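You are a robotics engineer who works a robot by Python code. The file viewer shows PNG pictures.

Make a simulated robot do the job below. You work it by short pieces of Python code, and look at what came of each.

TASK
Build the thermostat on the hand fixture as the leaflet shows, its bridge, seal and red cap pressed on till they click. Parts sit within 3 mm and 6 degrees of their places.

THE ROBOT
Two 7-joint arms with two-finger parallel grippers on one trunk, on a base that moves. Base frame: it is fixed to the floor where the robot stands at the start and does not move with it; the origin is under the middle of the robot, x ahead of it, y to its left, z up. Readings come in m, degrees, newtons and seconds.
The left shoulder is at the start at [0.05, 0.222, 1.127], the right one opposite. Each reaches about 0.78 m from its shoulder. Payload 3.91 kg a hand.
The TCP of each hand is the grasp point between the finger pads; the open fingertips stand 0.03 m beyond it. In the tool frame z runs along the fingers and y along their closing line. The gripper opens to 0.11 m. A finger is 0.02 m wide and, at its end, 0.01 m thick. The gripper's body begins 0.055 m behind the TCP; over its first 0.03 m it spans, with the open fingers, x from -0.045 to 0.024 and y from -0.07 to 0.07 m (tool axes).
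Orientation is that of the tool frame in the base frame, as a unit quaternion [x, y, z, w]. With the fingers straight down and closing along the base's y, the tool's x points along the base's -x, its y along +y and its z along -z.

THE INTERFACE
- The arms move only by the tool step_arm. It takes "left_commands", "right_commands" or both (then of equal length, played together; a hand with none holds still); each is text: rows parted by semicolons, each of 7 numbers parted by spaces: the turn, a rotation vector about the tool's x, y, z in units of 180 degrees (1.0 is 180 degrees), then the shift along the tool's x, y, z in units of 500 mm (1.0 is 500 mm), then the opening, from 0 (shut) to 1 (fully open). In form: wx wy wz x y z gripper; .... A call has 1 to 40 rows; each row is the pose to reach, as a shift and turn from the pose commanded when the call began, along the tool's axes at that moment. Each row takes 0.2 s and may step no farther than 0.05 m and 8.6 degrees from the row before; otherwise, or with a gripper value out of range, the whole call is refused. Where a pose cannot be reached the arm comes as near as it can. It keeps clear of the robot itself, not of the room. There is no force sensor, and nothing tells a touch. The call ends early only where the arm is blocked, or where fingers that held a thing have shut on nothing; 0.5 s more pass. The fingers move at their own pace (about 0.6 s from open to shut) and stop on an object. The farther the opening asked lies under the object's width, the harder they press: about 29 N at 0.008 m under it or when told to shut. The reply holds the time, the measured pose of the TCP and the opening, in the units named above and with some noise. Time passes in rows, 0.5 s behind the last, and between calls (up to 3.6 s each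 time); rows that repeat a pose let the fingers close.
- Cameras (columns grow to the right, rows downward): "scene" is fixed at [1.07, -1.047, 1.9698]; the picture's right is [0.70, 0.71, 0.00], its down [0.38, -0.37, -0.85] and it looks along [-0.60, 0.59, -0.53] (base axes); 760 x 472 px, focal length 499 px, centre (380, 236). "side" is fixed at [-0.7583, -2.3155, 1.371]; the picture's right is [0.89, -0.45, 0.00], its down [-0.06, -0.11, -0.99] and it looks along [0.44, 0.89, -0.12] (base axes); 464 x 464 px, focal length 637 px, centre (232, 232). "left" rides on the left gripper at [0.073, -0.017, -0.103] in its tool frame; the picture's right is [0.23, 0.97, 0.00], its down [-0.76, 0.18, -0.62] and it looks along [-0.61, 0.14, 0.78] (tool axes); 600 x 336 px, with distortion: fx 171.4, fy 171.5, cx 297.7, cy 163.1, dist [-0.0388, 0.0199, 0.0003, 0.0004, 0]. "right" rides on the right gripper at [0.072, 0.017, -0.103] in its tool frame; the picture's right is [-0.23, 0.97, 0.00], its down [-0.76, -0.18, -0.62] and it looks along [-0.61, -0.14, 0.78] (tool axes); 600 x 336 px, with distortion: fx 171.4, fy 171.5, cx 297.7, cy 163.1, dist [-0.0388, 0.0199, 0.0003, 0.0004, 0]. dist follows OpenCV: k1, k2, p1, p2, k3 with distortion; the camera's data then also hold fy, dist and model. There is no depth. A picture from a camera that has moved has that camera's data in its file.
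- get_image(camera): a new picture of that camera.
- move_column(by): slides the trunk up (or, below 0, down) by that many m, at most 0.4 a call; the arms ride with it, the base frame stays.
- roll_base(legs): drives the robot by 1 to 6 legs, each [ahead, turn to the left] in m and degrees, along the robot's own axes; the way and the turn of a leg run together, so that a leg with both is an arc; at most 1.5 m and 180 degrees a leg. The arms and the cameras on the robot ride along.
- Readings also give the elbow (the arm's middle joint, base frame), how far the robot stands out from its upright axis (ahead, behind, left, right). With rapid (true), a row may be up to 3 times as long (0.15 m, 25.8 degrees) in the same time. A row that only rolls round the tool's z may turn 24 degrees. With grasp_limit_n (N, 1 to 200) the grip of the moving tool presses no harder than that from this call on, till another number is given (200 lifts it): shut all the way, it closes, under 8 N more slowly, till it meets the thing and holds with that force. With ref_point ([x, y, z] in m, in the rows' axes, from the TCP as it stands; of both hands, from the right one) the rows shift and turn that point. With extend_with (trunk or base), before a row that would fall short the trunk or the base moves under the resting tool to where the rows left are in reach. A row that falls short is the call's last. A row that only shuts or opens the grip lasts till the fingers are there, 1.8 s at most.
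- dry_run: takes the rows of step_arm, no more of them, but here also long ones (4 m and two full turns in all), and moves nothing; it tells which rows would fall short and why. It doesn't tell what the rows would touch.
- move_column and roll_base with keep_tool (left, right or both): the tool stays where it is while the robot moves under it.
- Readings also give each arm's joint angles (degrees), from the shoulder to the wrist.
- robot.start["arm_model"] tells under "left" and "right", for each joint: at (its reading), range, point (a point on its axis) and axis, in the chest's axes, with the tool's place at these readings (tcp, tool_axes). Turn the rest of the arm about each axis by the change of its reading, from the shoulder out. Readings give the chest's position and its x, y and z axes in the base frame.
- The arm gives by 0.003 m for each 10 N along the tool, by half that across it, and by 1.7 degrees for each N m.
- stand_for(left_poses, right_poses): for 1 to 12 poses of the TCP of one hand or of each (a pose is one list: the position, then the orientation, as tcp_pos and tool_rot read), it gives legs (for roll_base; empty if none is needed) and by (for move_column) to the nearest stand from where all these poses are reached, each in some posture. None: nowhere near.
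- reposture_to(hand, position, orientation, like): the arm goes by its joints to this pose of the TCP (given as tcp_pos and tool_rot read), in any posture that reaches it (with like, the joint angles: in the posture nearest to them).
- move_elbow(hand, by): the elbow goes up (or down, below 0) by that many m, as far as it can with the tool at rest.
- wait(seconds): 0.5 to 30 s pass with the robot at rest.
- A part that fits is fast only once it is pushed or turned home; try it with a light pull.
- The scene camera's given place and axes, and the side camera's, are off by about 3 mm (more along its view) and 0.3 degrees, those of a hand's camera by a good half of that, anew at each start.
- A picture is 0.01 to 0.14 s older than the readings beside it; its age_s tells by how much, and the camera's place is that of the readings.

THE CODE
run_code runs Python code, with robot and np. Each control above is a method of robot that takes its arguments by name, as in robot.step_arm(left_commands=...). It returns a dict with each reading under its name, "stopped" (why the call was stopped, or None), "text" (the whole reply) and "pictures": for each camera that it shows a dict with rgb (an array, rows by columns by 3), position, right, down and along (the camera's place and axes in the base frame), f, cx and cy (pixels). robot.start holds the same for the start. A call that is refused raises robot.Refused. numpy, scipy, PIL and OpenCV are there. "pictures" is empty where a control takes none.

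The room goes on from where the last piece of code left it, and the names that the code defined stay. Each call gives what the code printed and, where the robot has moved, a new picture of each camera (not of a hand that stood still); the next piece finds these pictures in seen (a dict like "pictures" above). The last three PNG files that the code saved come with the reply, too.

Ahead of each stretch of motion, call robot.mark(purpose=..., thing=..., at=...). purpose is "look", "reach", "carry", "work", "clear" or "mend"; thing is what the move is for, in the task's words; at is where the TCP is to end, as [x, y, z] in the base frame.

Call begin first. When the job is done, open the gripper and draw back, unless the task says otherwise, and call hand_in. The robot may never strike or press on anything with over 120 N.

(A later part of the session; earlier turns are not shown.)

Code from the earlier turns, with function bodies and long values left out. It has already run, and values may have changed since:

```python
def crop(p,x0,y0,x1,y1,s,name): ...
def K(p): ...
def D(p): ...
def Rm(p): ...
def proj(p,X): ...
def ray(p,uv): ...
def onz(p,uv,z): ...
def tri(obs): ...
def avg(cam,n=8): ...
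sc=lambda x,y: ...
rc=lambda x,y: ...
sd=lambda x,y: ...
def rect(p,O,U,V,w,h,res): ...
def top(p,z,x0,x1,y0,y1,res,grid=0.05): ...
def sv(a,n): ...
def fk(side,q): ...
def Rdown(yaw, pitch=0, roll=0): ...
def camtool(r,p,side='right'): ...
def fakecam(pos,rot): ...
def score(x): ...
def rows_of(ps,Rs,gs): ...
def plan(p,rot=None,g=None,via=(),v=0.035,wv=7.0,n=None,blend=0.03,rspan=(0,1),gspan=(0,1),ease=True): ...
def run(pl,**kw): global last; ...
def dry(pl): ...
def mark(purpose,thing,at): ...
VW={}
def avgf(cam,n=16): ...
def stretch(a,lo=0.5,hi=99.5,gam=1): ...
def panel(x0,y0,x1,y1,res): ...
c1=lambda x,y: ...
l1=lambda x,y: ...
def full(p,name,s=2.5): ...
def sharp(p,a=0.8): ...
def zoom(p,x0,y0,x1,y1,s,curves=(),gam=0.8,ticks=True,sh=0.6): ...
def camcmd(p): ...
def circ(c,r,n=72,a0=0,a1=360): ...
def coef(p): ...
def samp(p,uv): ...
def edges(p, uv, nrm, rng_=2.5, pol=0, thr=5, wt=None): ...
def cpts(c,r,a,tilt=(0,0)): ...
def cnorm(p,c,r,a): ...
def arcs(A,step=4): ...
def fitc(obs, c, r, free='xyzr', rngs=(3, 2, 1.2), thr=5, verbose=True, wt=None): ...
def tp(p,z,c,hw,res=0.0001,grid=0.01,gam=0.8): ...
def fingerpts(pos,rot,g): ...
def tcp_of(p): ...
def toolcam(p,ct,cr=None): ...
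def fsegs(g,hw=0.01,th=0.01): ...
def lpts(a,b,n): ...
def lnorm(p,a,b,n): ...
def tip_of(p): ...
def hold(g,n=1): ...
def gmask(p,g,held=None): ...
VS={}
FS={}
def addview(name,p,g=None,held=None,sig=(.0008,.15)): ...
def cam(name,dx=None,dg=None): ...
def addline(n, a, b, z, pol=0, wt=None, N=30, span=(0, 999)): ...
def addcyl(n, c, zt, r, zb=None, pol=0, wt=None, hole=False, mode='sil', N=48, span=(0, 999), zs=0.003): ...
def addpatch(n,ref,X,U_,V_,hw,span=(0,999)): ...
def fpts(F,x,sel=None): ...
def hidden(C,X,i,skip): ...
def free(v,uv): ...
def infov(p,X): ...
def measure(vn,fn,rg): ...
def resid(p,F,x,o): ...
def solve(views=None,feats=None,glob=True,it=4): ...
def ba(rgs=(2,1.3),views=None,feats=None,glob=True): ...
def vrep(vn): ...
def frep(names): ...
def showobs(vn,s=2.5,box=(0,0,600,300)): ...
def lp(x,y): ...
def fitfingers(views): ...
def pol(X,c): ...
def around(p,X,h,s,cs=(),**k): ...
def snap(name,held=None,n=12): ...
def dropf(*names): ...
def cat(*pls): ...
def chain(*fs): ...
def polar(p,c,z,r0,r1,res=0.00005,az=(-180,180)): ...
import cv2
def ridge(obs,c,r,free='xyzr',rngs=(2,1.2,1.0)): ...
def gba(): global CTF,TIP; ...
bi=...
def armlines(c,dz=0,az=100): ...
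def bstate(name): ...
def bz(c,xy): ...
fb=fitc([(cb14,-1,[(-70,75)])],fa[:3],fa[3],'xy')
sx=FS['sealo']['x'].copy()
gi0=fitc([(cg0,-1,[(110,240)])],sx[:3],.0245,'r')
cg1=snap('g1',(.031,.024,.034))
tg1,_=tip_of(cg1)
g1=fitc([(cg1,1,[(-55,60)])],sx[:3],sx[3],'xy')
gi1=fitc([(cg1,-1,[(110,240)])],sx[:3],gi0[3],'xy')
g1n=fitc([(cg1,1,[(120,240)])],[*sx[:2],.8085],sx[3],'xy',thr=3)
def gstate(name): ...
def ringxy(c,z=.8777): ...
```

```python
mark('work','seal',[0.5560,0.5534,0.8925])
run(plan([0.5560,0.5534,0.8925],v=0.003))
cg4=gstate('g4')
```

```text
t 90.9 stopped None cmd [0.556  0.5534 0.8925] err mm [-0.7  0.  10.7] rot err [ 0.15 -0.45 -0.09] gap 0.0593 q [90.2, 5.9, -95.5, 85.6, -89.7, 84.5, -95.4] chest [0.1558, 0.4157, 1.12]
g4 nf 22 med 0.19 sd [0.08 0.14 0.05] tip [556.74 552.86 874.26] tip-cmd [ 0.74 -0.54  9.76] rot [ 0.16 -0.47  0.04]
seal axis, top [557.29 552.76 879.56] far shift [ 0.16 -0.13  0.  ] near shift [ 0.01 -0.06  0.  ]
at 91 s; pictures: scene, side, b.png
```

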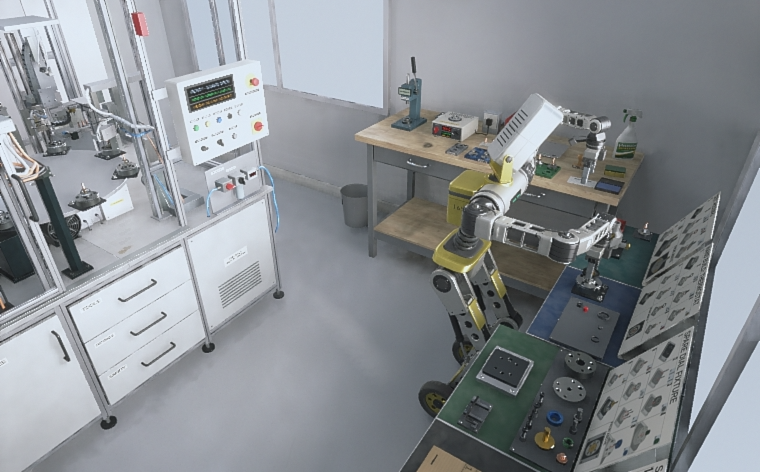

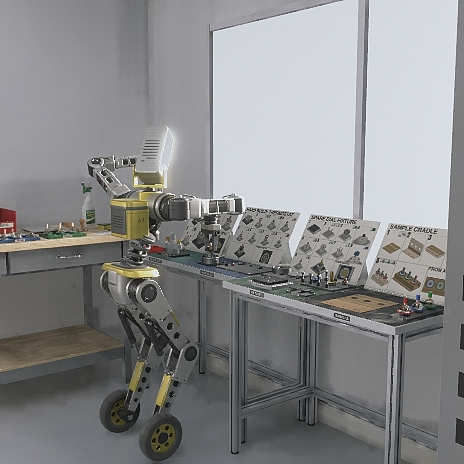

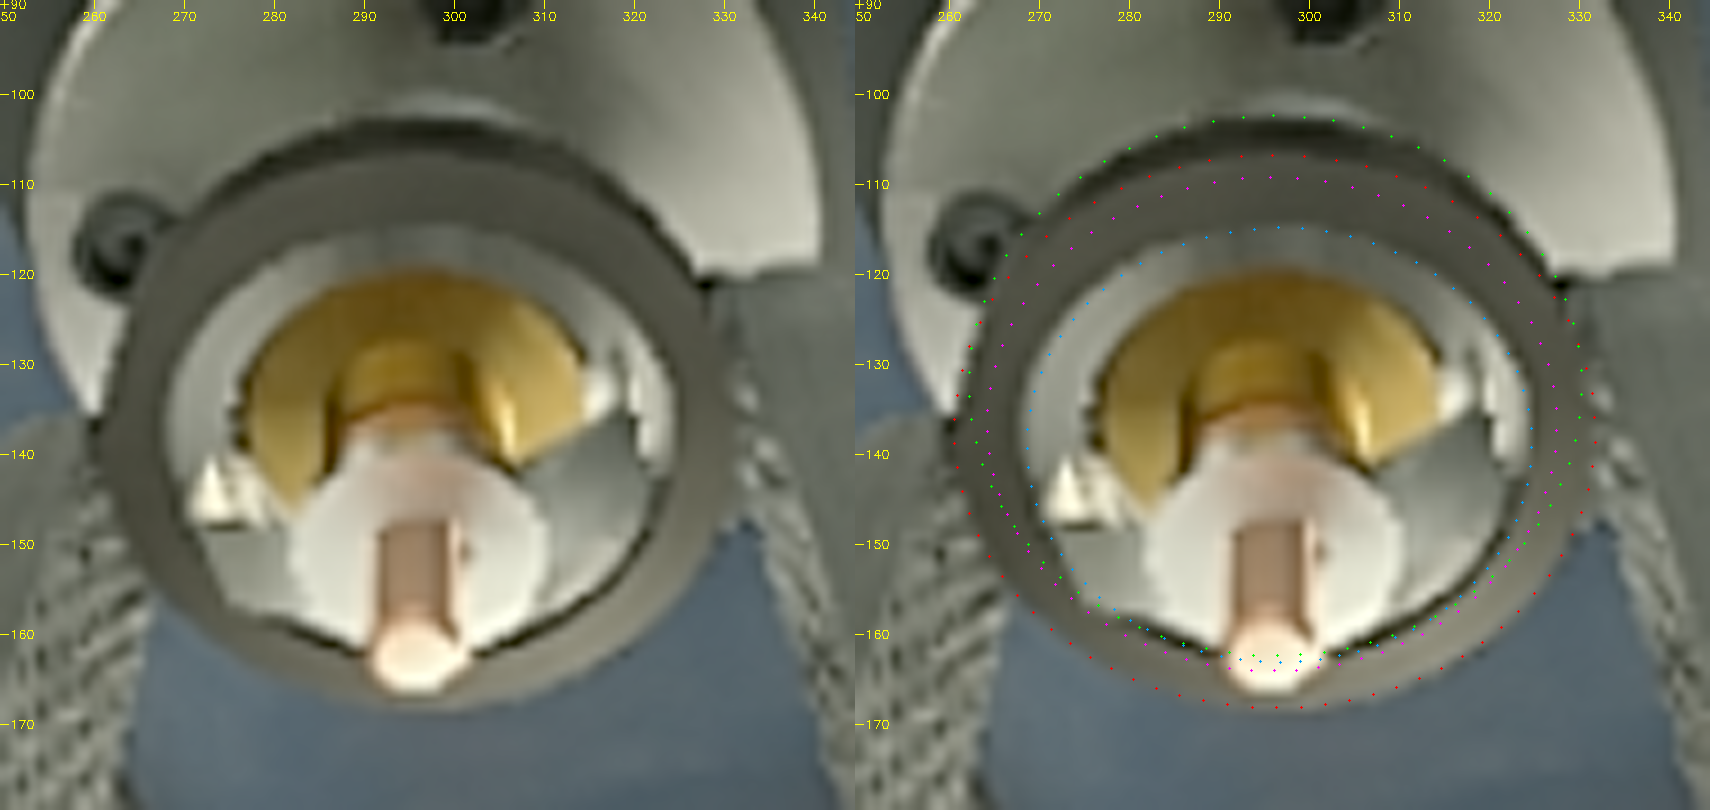

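```python
run(chain(lambda:plan([0.5560,0.5534,0.9018],v=0.005),lambda:plan([0.5560,0.5534,0.9050],n=2,ease=False)))
cg5=gstate('g5')
def shift(a,b,box):
    x0,y0,x1,y1=box; A=VW[a]['f32'][y0:y1,x0:x1].mean(-1); B=VW[b]['f32'][y0-6:y1+6,x0-6:x1+6].mean(-1)
    W=np.array([[1,0,6],[0,1,6]],np.float32); cc,W=cv2.findTransformECC(A,B,W,cv2.MOTION_TRANSLATION,(3,100,1e-6),None,3); return (W[:,2]-6).round(2),round(cc,3)
print('assembly in the picture',shift('g4','g5',(278,122,315,160)),'fixture in the picture',shift('g4','g5',(275,68,320,98)))
print('bridge test before:',shift('b9','b10',(285,120,310,131)),shift('b12','b13',(285,120,310,131)))
sv(np.hstack([zoom(cam(v),250,65,345,180,8) for v in('g4','g5')]),'b.png')
```

```text
t 92.1 stopped None cmd [0.556  0.5534 0.905 ] err mm [-0.1  0.2 -0.2] rot err [ 0.13 -0.22  0.02] gap 0.0593 q [90.5, 6.0, -95.3, 85.9, -89.4, 84.7, -95.2] chest [0.1573, 0.4163, 1.1195]
g5 nf 22 med 0.19 sd [0.08 0.14 0.05] tip [556.64 552.93 875.55] tip-cmd [ 0.64 -0.47 -1.45] rot [ 0.1  -0.32  0.06]
seal axis, top [557.19 552.83 880.85] far shift [ 0.07 -0.09  0.  ] near shift [ 0.03 -0.07  0.  ]
assembly in the picture (array([ 0.05, -0.16], dtype=float32), 0.994) fixture in the picture (array([ 0.01, -0.14], dtype=float32), 0.989)
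bridge test before: (array([-0.9 , -0.61], dtype=float32), 0.941) (array([ 0.04, -0.3 ], dtype=float32), 0.986)
at 92 s; pictures: scene, side, b.png
```

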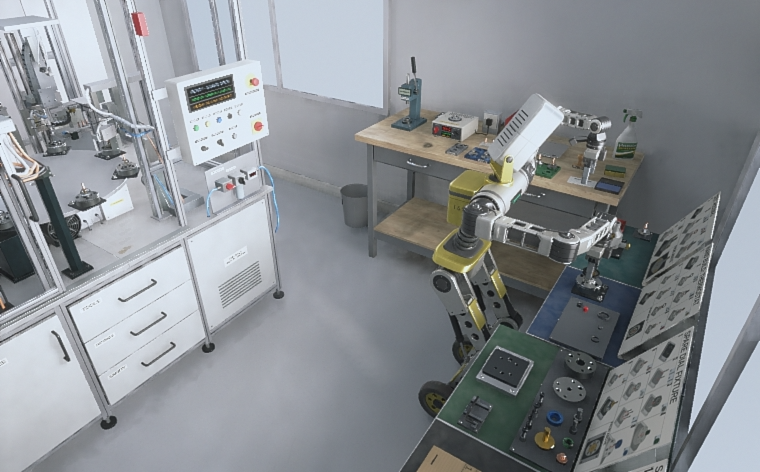

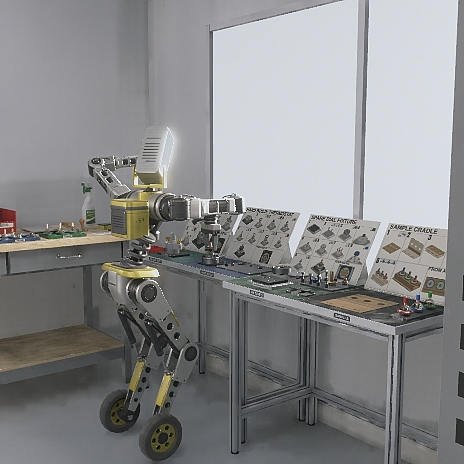

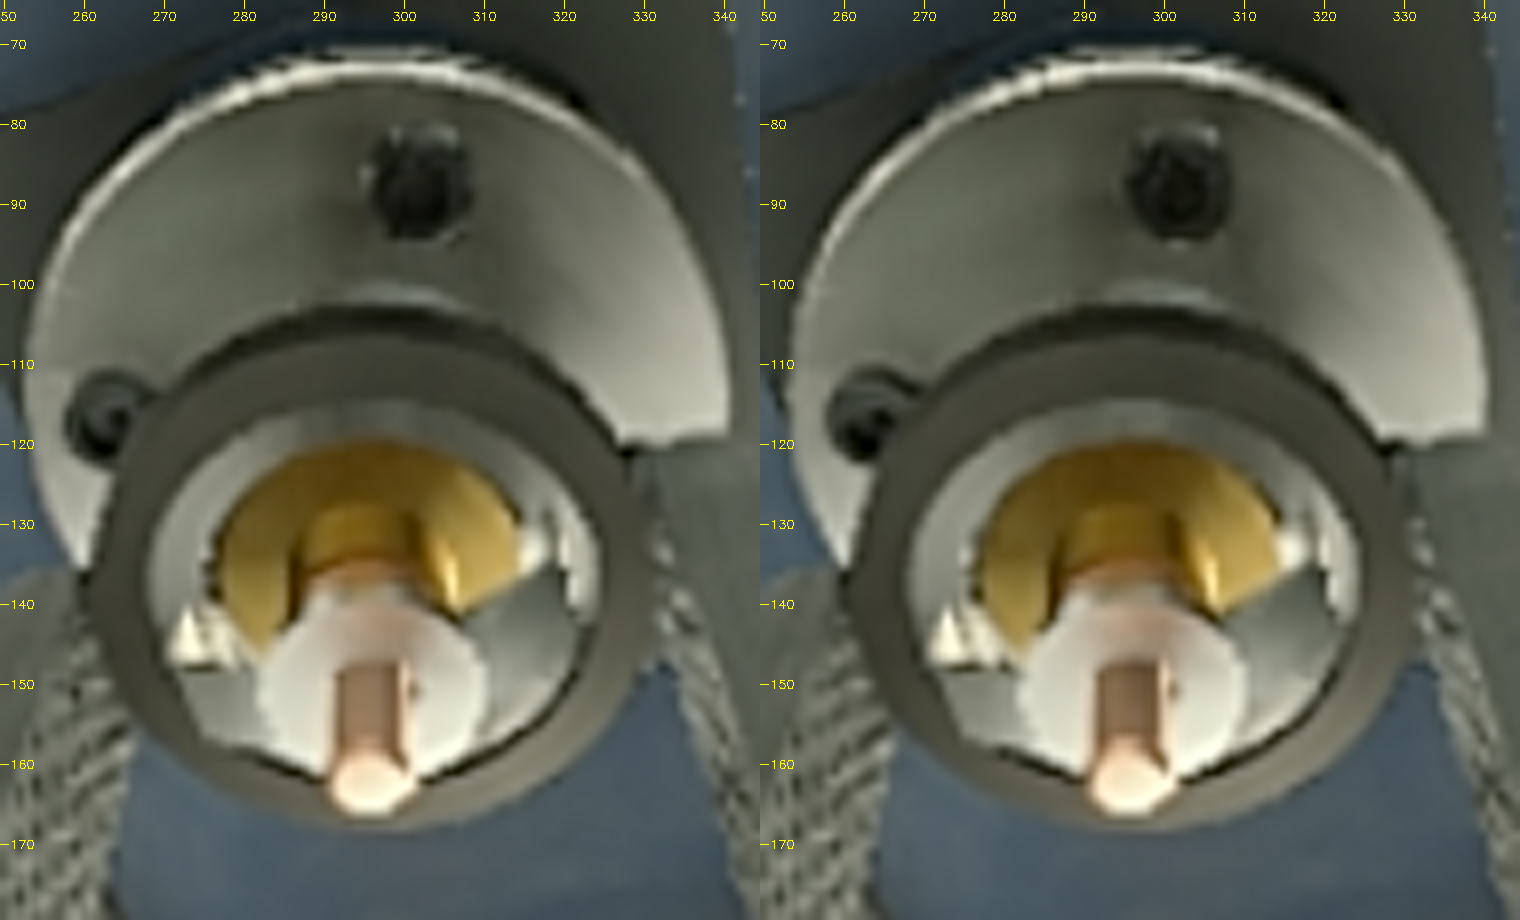

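```python
cg6=gstate('g6')
print('assembly in the picture',shift('g4','g6',(278,122,315,160)),shift('g4','g6',(283,140,312,168)),'fixture in the picture',shift('g4','g6',(275,68,320,98)))
for v in('g3','g4','g5','g6'):
    print(v,proj(cam(v),[.5572,.5525,.895])); fitc([(cam(v),-1,[(70,150),(210,300)])],[.5572,.5525,.8952],.0109,'yz',rngs=(1.5,1.2))
sv(np.hstack([zoom(cam(v),250,65,345,180,8) for v in('g4','g6')]),'b.png')
```

```text
g6 nf 22 med 0.19 sd [0.08 0.14 0.05] tip [556.64 552.93 875.55] tip-cmd [ 0.64 -0.47 -1.45] rot [ 0.1  -0.32  0.06]
seal axis, top [557.19 552.83 880.85] far shift [ 0.09 -0.1   0.  ] near shift [ 0.02 -0.09  0.  ]
assembly in the picture (array([ 0.04, -0.16], dtype=float32), 0.994) (array([-0.01, -0.01], dtype=float32), 0.993) fixture in the picture (array([ 0.02, -0.13], dtype=float32), 0.989)
g3 [295.9712 151.2815]
[557.2  552.68 895.25  10.9 ] [(41, 0.2)]
g4 [295.9256 151.638 ]
[557.2  552.65 894.82  10.9 ] [(41, 0.17)]
g5 [295.8217 150.7537]
[557.2  552.71 895.98  10.9 ] [(40, 0.21)]
g6 [295.8267 150.7445]
[557.2  552.72 896.    10.9 ] [(40, 0.18)]
at 92 s; pictures: b.png
```

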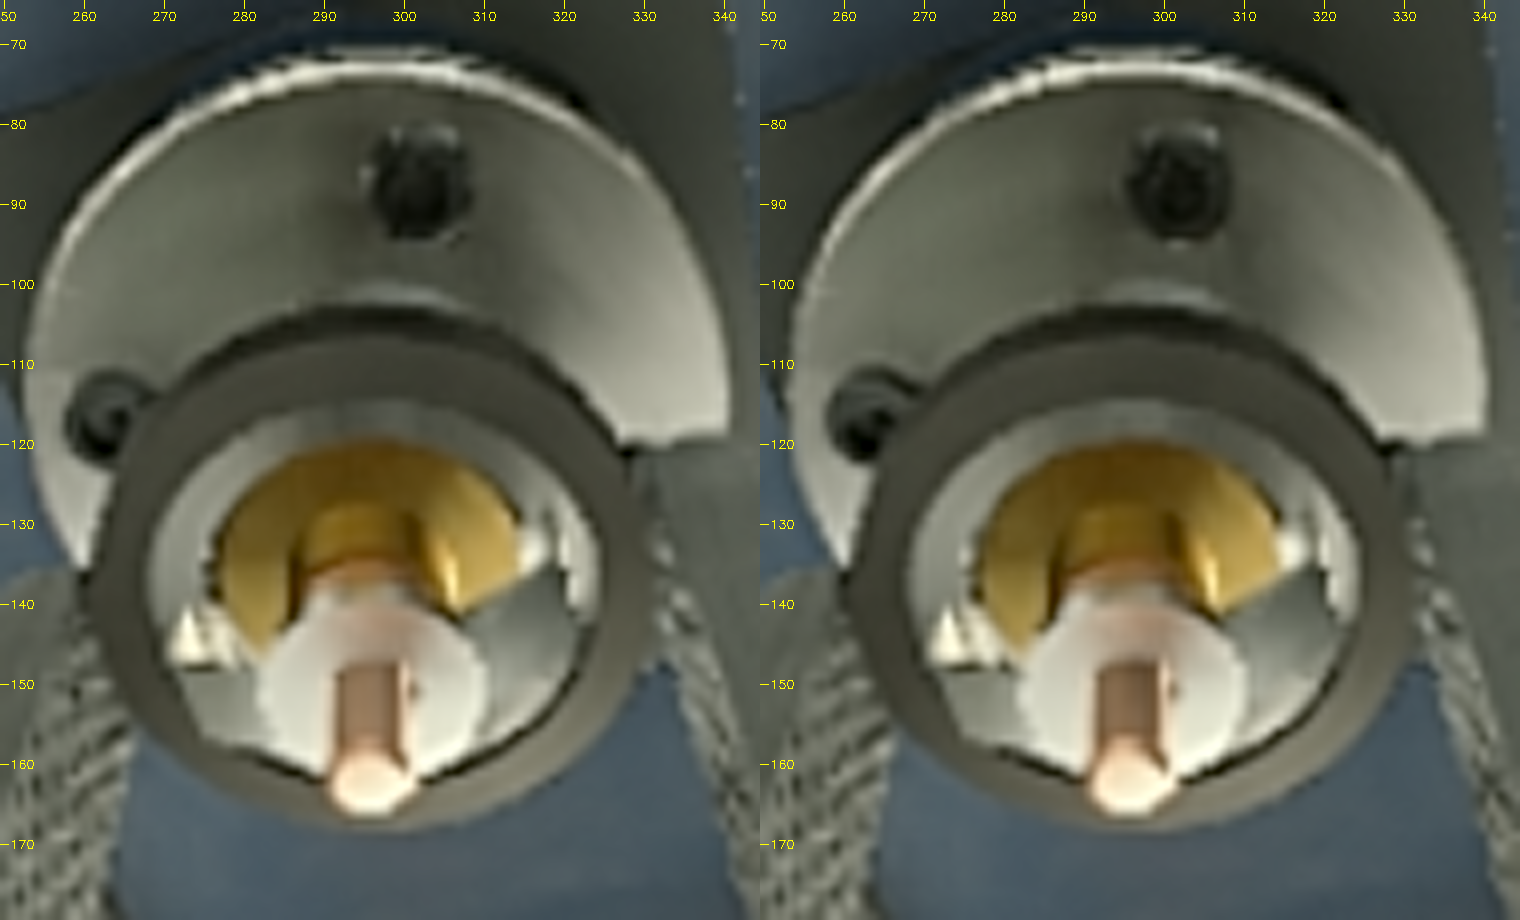

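```python
run(plan([0.5560,0.5534,0.9070],n=2,ease=False))
cg7=gstate('g7')
print('assembly in the picture',shift('g4','g7',(278,122,315,160)),shift('g4','g7',(283,140,312,168)),'fixture in the picture',shift('g4','g7',(275,68,320,98)))
fitc([(cg7,-1,[(70,150),(210,300)])],[.5572,.5525,.897],.0109,'yz',rngs=(2,1.2))
sv(np.hstack([zoom(cam(v),250,65,345,180,8) for v in('g4','g7')]),'b.png')
```

```text
t 92.8 stopped None cmd [0.556  0.5534 0.907 ] err mm [ 0.6  1.9 -0.8] rot err [ 0.02 -0.23  0.02] gap 0.0593 q [90.7, 6.0, -95.1, 85.9, -89.2, 84.9, -95.2] chest [0.1573, 0.4162, 1.1196]
g7 nf 22 med 0.18 sd [0.08 0.14 0.05] tip [556.68 552.89 877.78] tip-cmd [ 0.68 -0.51 -1.22] rot [ 0.09 -0.32  0.04]
seal axis, top [557.23 552.79 883.08] far shift [ 0.1  -0.05  0.  ] near shift [ 0.03 -0.07  0.  ]
assembly in the picture (array([ 0.05, -0.19], dtype=float32), 0.994) (array([-0.02, -0.03], dtype=float32), 0.993) fixture in the picture (array([-0.23, -0.7 ], dtype=float32), 0.973)
[557.2  552.72 898.37  10.9 ] [(39, 0.13)]
at 93 s; pictures: scene, side, b.png
```

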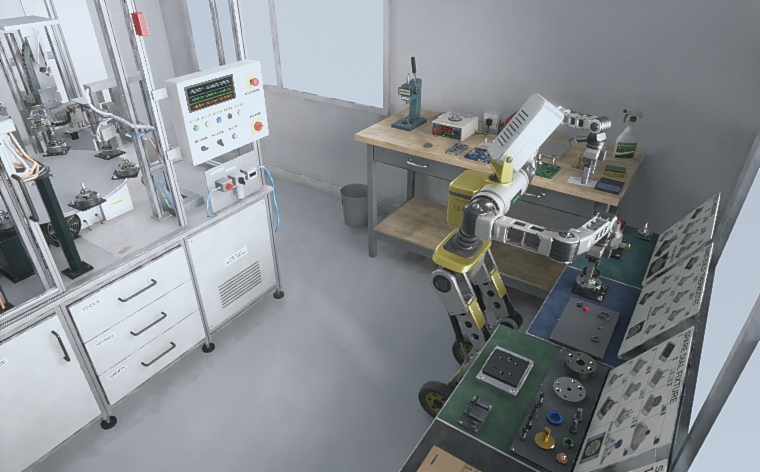

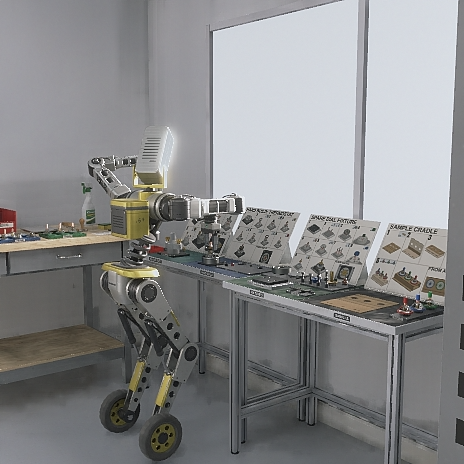

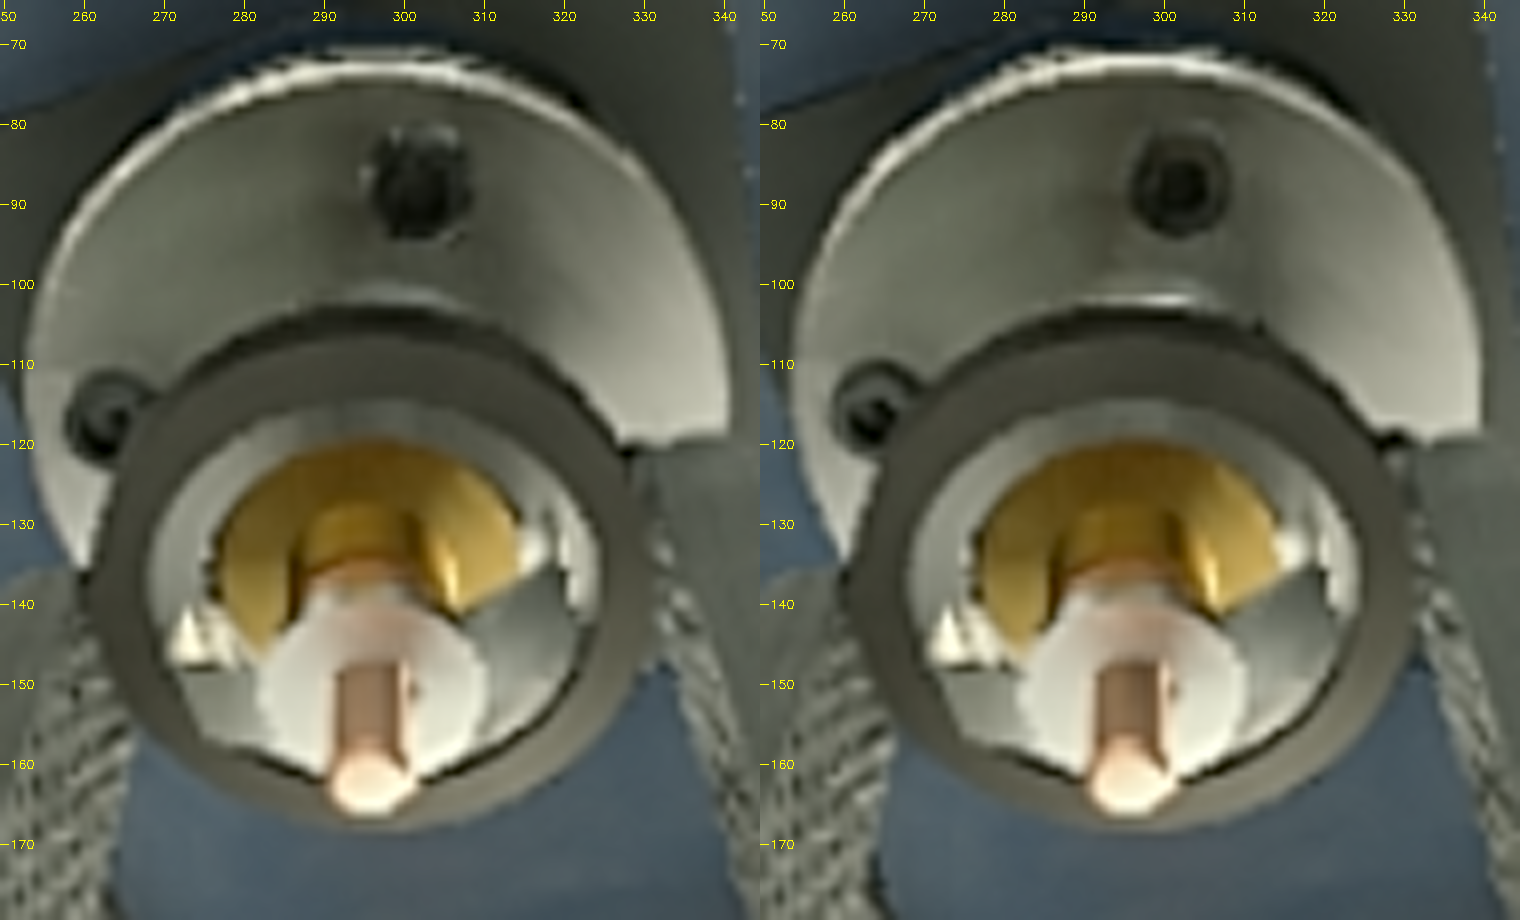

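```python
import inspect
mark('clear','seal',[0.5560,0.5534,0.952])
pl=chain(lambda:plan([0.5560,0.5534,0.9018],n=2),lambda:hold(0.072),lambda:plan([0.5560,0.5534,0.952],n=4))
r=run(pl)
c=snap('sealoff')
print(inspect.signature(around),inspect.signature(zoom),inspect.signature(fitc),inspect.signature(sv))
sv(around(c,[0.5572,0.5527,0.885],70,7),'a.png')
```

```text
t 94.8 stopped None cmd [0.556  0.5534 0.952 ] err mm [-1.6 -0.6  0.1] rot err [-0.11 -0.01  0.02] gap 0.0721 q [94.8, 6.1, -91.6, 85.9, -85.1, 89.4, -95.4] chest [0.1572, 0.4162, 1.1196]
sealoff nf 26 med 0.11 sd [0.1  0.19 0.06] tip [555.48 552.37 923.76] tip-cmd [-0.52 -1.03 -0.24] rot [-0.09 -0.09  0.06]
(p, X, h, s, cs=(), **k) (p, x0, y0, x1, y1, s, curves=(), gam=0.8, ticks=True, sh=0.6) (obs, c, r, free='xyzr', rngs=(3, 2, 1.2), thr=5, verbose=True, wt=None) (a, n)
at 95 s; pictures: scene, right, side, a.png
```

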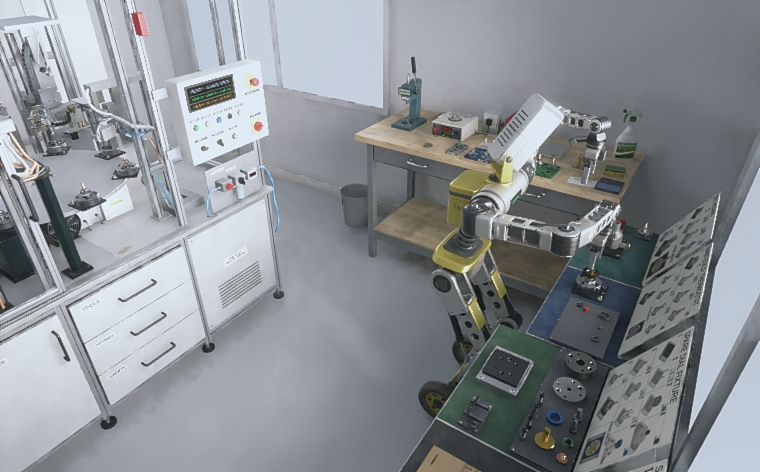

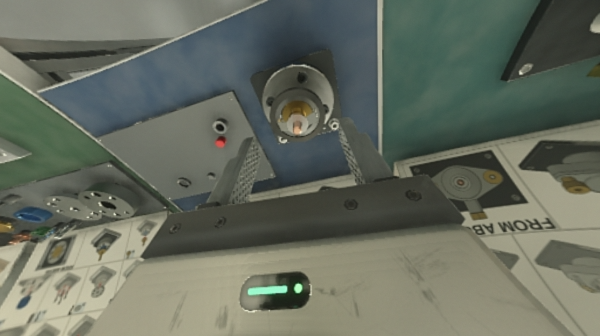

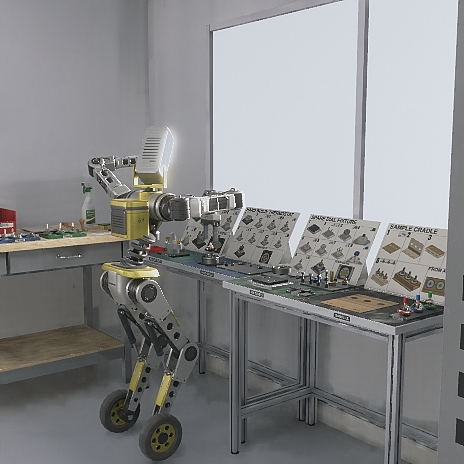

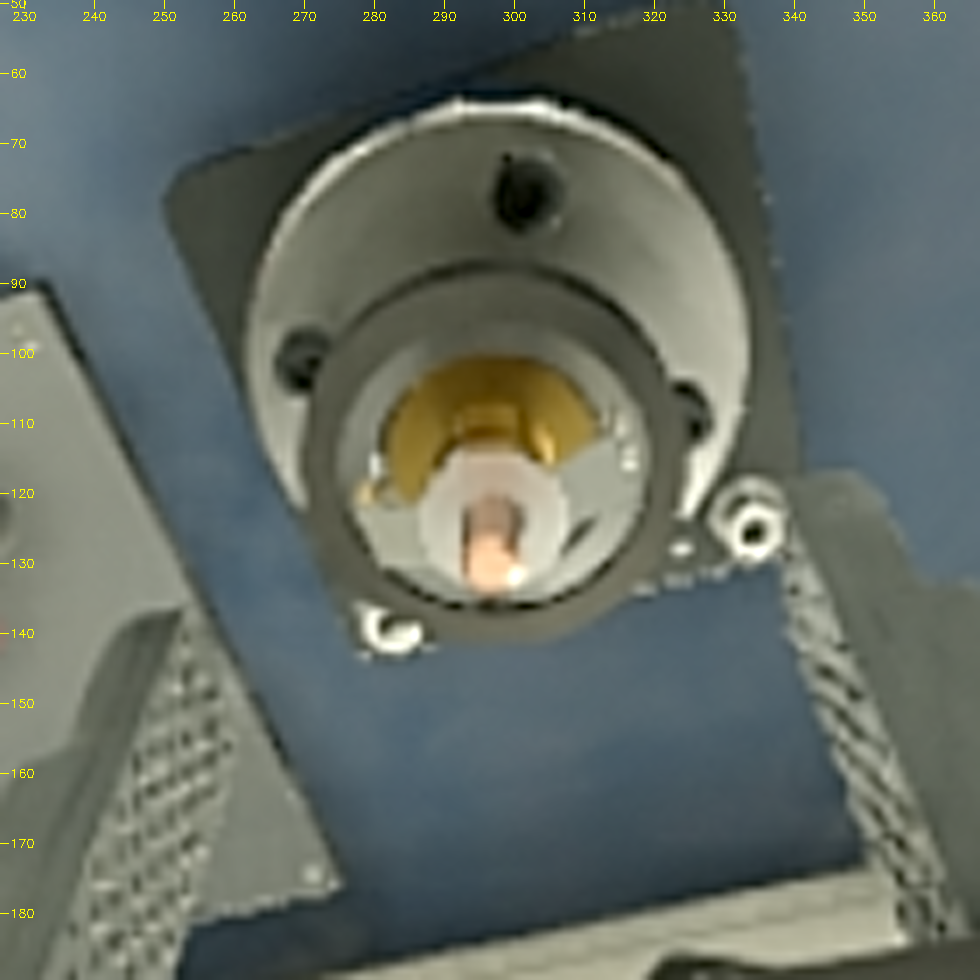

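```python
print(list(VW.keys()))
try: gstate('sealoff')
except Exception as e: print(e)
h=fitc([(c,-1,[(70,150),(210,300)])],[.5572,.5525,.8952],.0109,'yz')
k=fitc([(c,-1,None)],[0.6147,0.4208,0.8207],0.0066,'xy',wt=[1,-1,0])
sv(around(c,[0.5572,0.5527,0.90],22,22,[circ([0.5572,0.5527,0.909],0.0035),circ([0.5572,0.5527,0.8952],0.0109),circ([0.5572,0.5527,0.8952],0.0035)]),'a.png')
sv(around(c,[0.5572,0.5527,0.90],22,22),'b.png')
sv(around(c,[0.6147,0.4208,0.8207],22,22,[circ([0.6147,0.4208,0.8207],0.0066),circ([0.6147,0.4208,0.8083],0.0066)]),'c.png')
```

```text
['leaf', 'f0', 'f0L', 'f0S', 'f1', 'f2', 'f3', 'f3L', 'f4', 'f5', 'f6', 'f7', 'sp0', 'sp1', 'sp2', 'sp3', 'sp4', 'sp5', 'sp6', 'v0', 'v1', 'v2', 'v3', 'v4', 'v5', 'v6', 'e0', 'e1', 'e2', 'e3', 'e4', 'e5', 'e6', 'b0', 'b1', 'b2', 'b3', 'b4', 'b5', 'b6', 'b7', 'b8', 'b9', 'b10', 'b11', 'b12', 'b13', 'b14', 'g0', 'g1', 'g2', 'g3', 'g4', 'g5', 'g6', 'g7', 'sealoff']
sealoff nf 26 med 0.12 sd [0.1  0.19 0.06] tip [555.49 552.36 923.78] tip-cmd [-0.51 -1.04 -0.22] rot [-0.09 -0.09  0.06]
seal axis, top [556.04 552.26 929.08] far shift [0. 0. 0.] near shift [-0.58  0.24  0.  ]
[557.2  552.71 894.59  10.9 ] [(43, 0.12)]
[614.62 421.27 820.7    6.6 ] [(90, 0.2)]
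at 95 s; pictures: a.png, b.png, c.png
```

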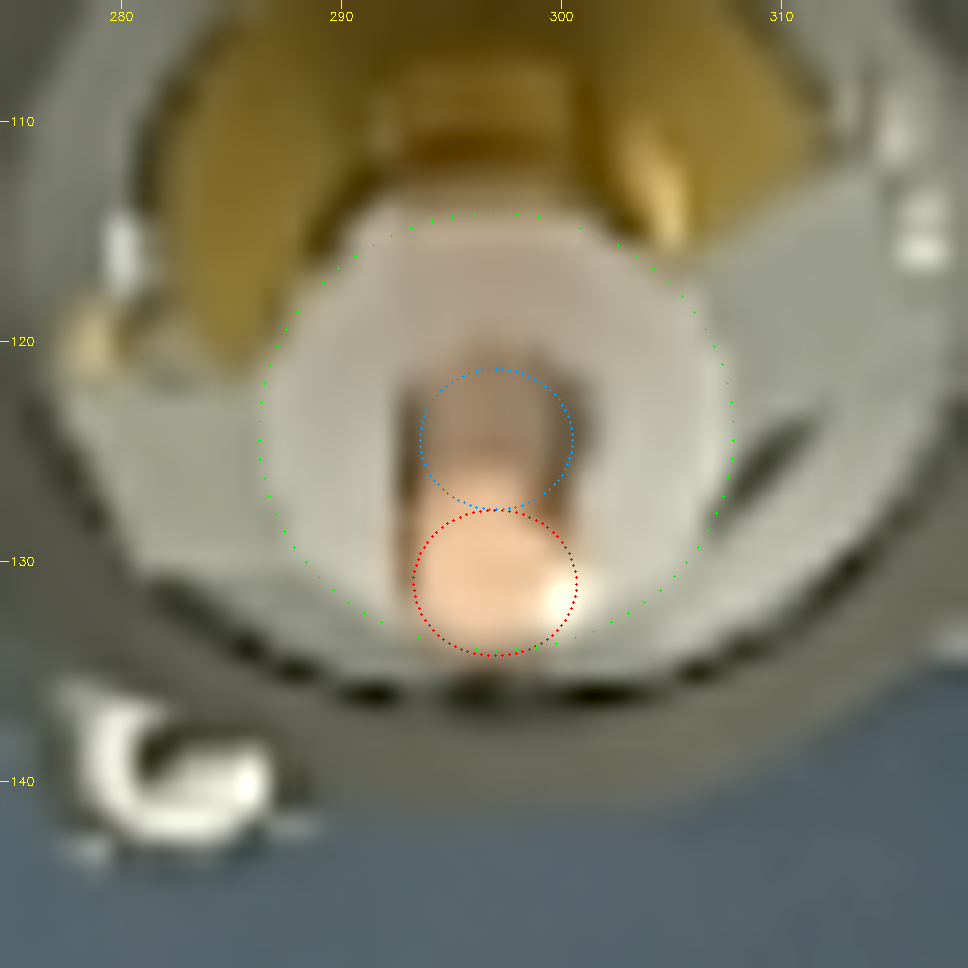

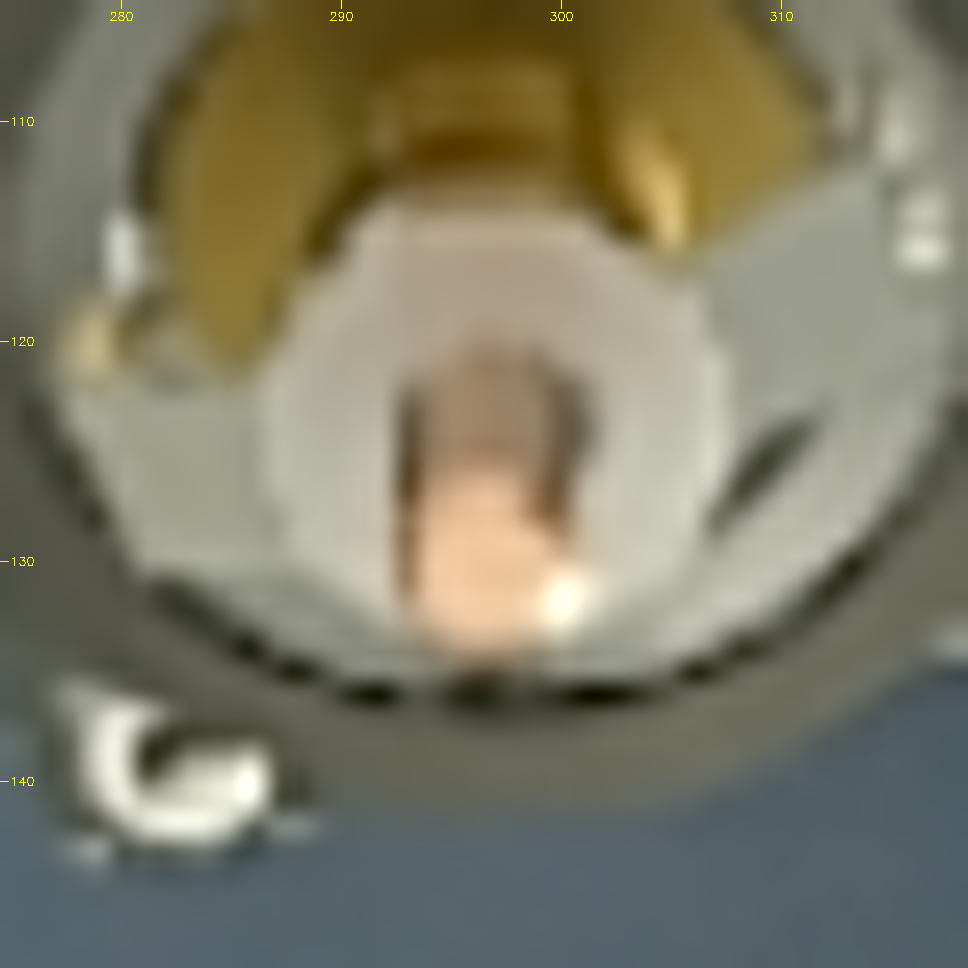

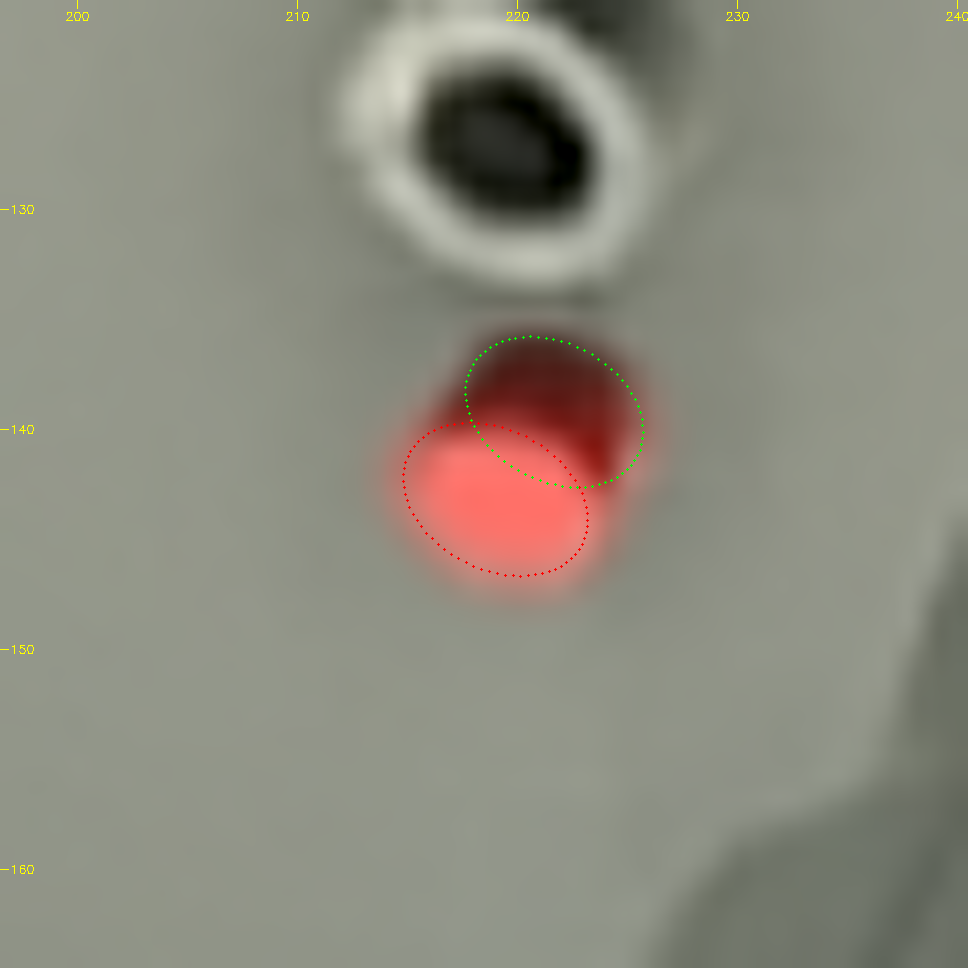

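```python
mark('reach','red cap',[0.6143,0.4222,0.8415])
pl=plan([0.6143,0.4222,0.860],g=0.030,via=[[0.580,0.490,0.952],[0.6143,0.4222,0.905]],gspan=(0.15,0.8))
r=run(pl)
c=snap('c0')
sv(around(c,[0.6147,0.4208,0.8207],40,12,[circ([0.6147,0.4208,0.8207],0.0066),circ([0.6147,0.4208,0.8083],0.0066)]),'c.png')
sv(around(c,[0.5572,0.5527,0.90],40,12,[circ([0.5572,0.5527,0.909],0.0035),circ([0.5572,0.5527,0.8952],0.0109),circ([0.5572,0.5527,0.8952],0.0035)]),'a.png')
```

```text
t 96.8 stopped None cmd [0.6143 0.4222 0.86  ] err mm [-0.3 -0.2 -2.3] rot err [ 0.24 -0.1  -0.09] gap 0.0297 q [86.5, 29.3, -98.5, 96.2, -94.2, 80.0, -107.7] chest [0.1572, 0.4162, 1.1196]
c0 nf 16 med 0.20 sd [0.07 0.12 0.06] tip [614.22 420.56 831.25] tip-cmd [-0.08 -1.64 -0.75] rot [ 0.23 -0.26  0.05]
at 97 s; pictures: scene, right, side, c.png, a.png
```

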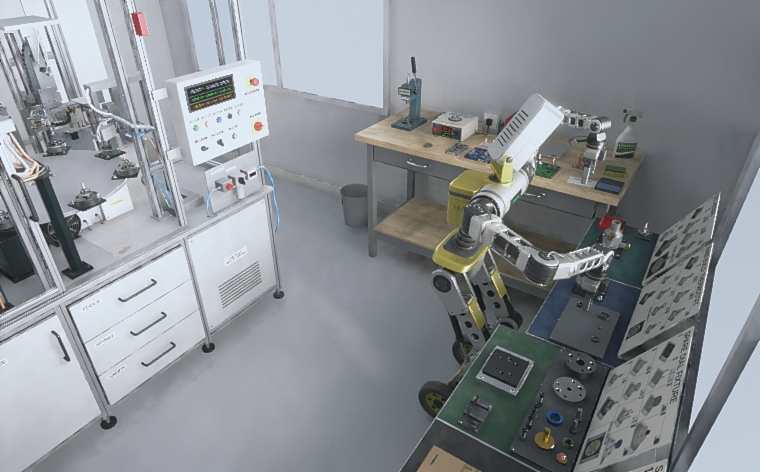

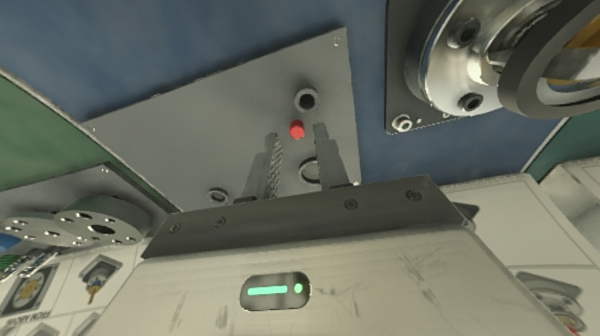

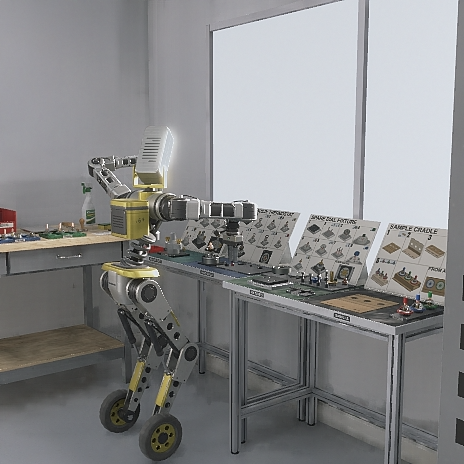

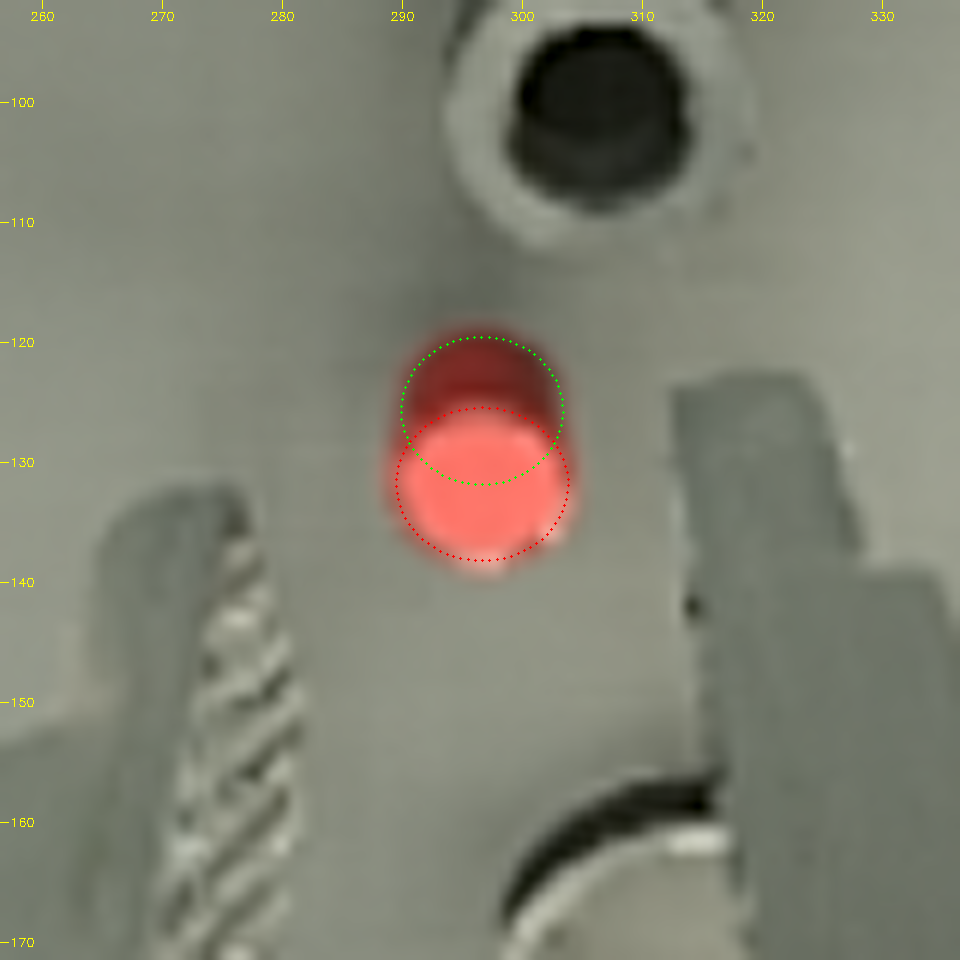

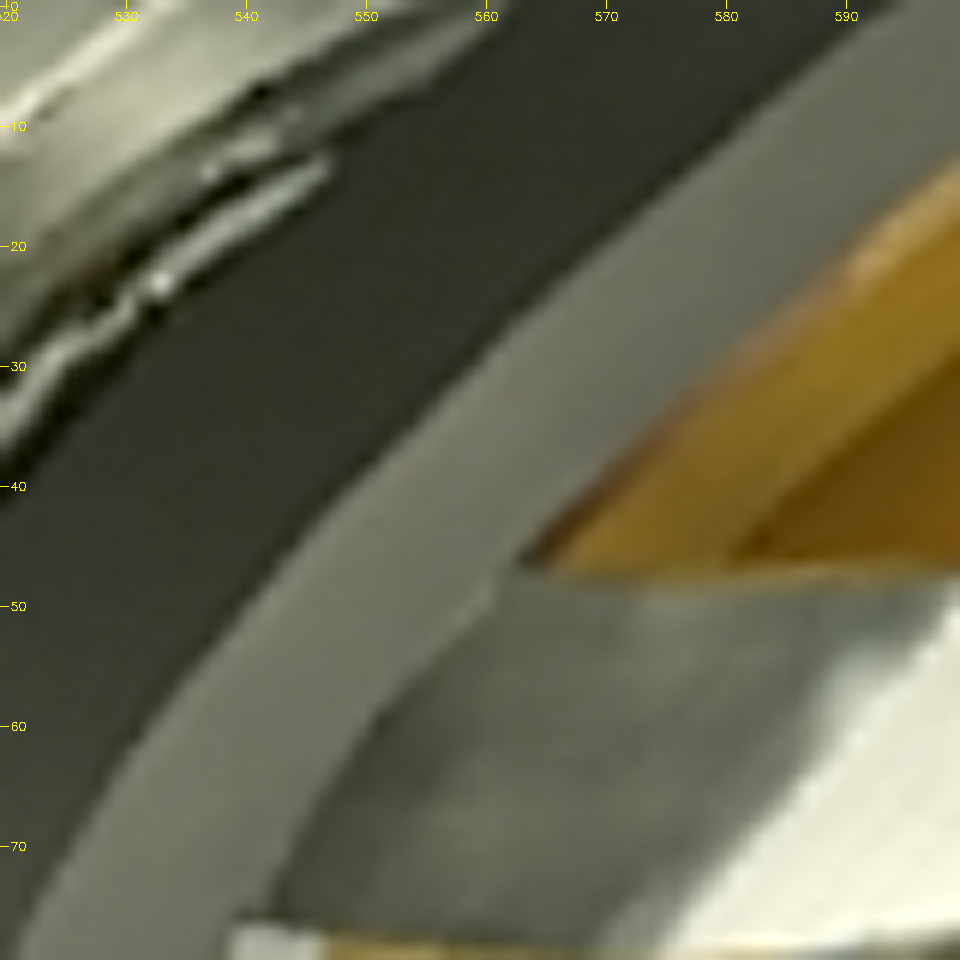

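```python
k0=fitc([(c,-1,[(-80,80)])],[0.6147,0.4208,0.8207],0.0066,'xyr',wt=[1,-1,0])
k1=fitc([(c,-1,None)],[0.6147,0.4208,0.8207],0.0066,'xyr',wt=[1,0,0])
sv(zoom(c,440,0,600,140,6,[circ([0.5572,0.5527,0.880],0.0301,200),circ([0.5572,0.5527,0.872],0.0301,200),circ([0.5572,0.5527,0.880],0.024,200)]),'a.png')
r=run(plan([0.6146,0.4224,0.8420],g=0.024,n=3))
c=snap('c1')
k1=fitc([(c,-1,None)],[0.6147,0.4208,0.8207],0.0066,'xyr',wt=[1,0,0])
t_,_=tip_of(c)
sv(around(c,[0.6147,0.4208,0.8207],40,12,[circ([0.6147,0.4208,0.8207],0.0066),circ([0.6147,0.4208,0.8083],0.0066),circ(t_,0.0005)]),'c.png')
```

```text
[614.67 420.95 820.7    6.68] [(40, 0.01)]
[614.84 420.81 820.7    6.14] [(89, 0.19)]
t 98.1 stopped None cmd [0.6146 0.4224 0.842 ] err mm [0.  1.5 0.3] rot err [ 0.24 -0.1   0.02] gap 0.0229 q [84.8, 28.7, -99.4, 94.8, -95.8, 78.4, -108.1] chest [0.1572, 0.4162, 1.1196]
c1 nf 16 med 0.27 sd [0.07 0.1  0.05] tip [615.41 421.4  813.99] tip-cmd [ 0.81 -1.   -0.01] rot [ 0.21 -0.24  0.12]
[614.61 420.17 820.7    6.91] [(89, 0.2)]
at 98 s; pictures: scene, right, side, a.png, c.png
```

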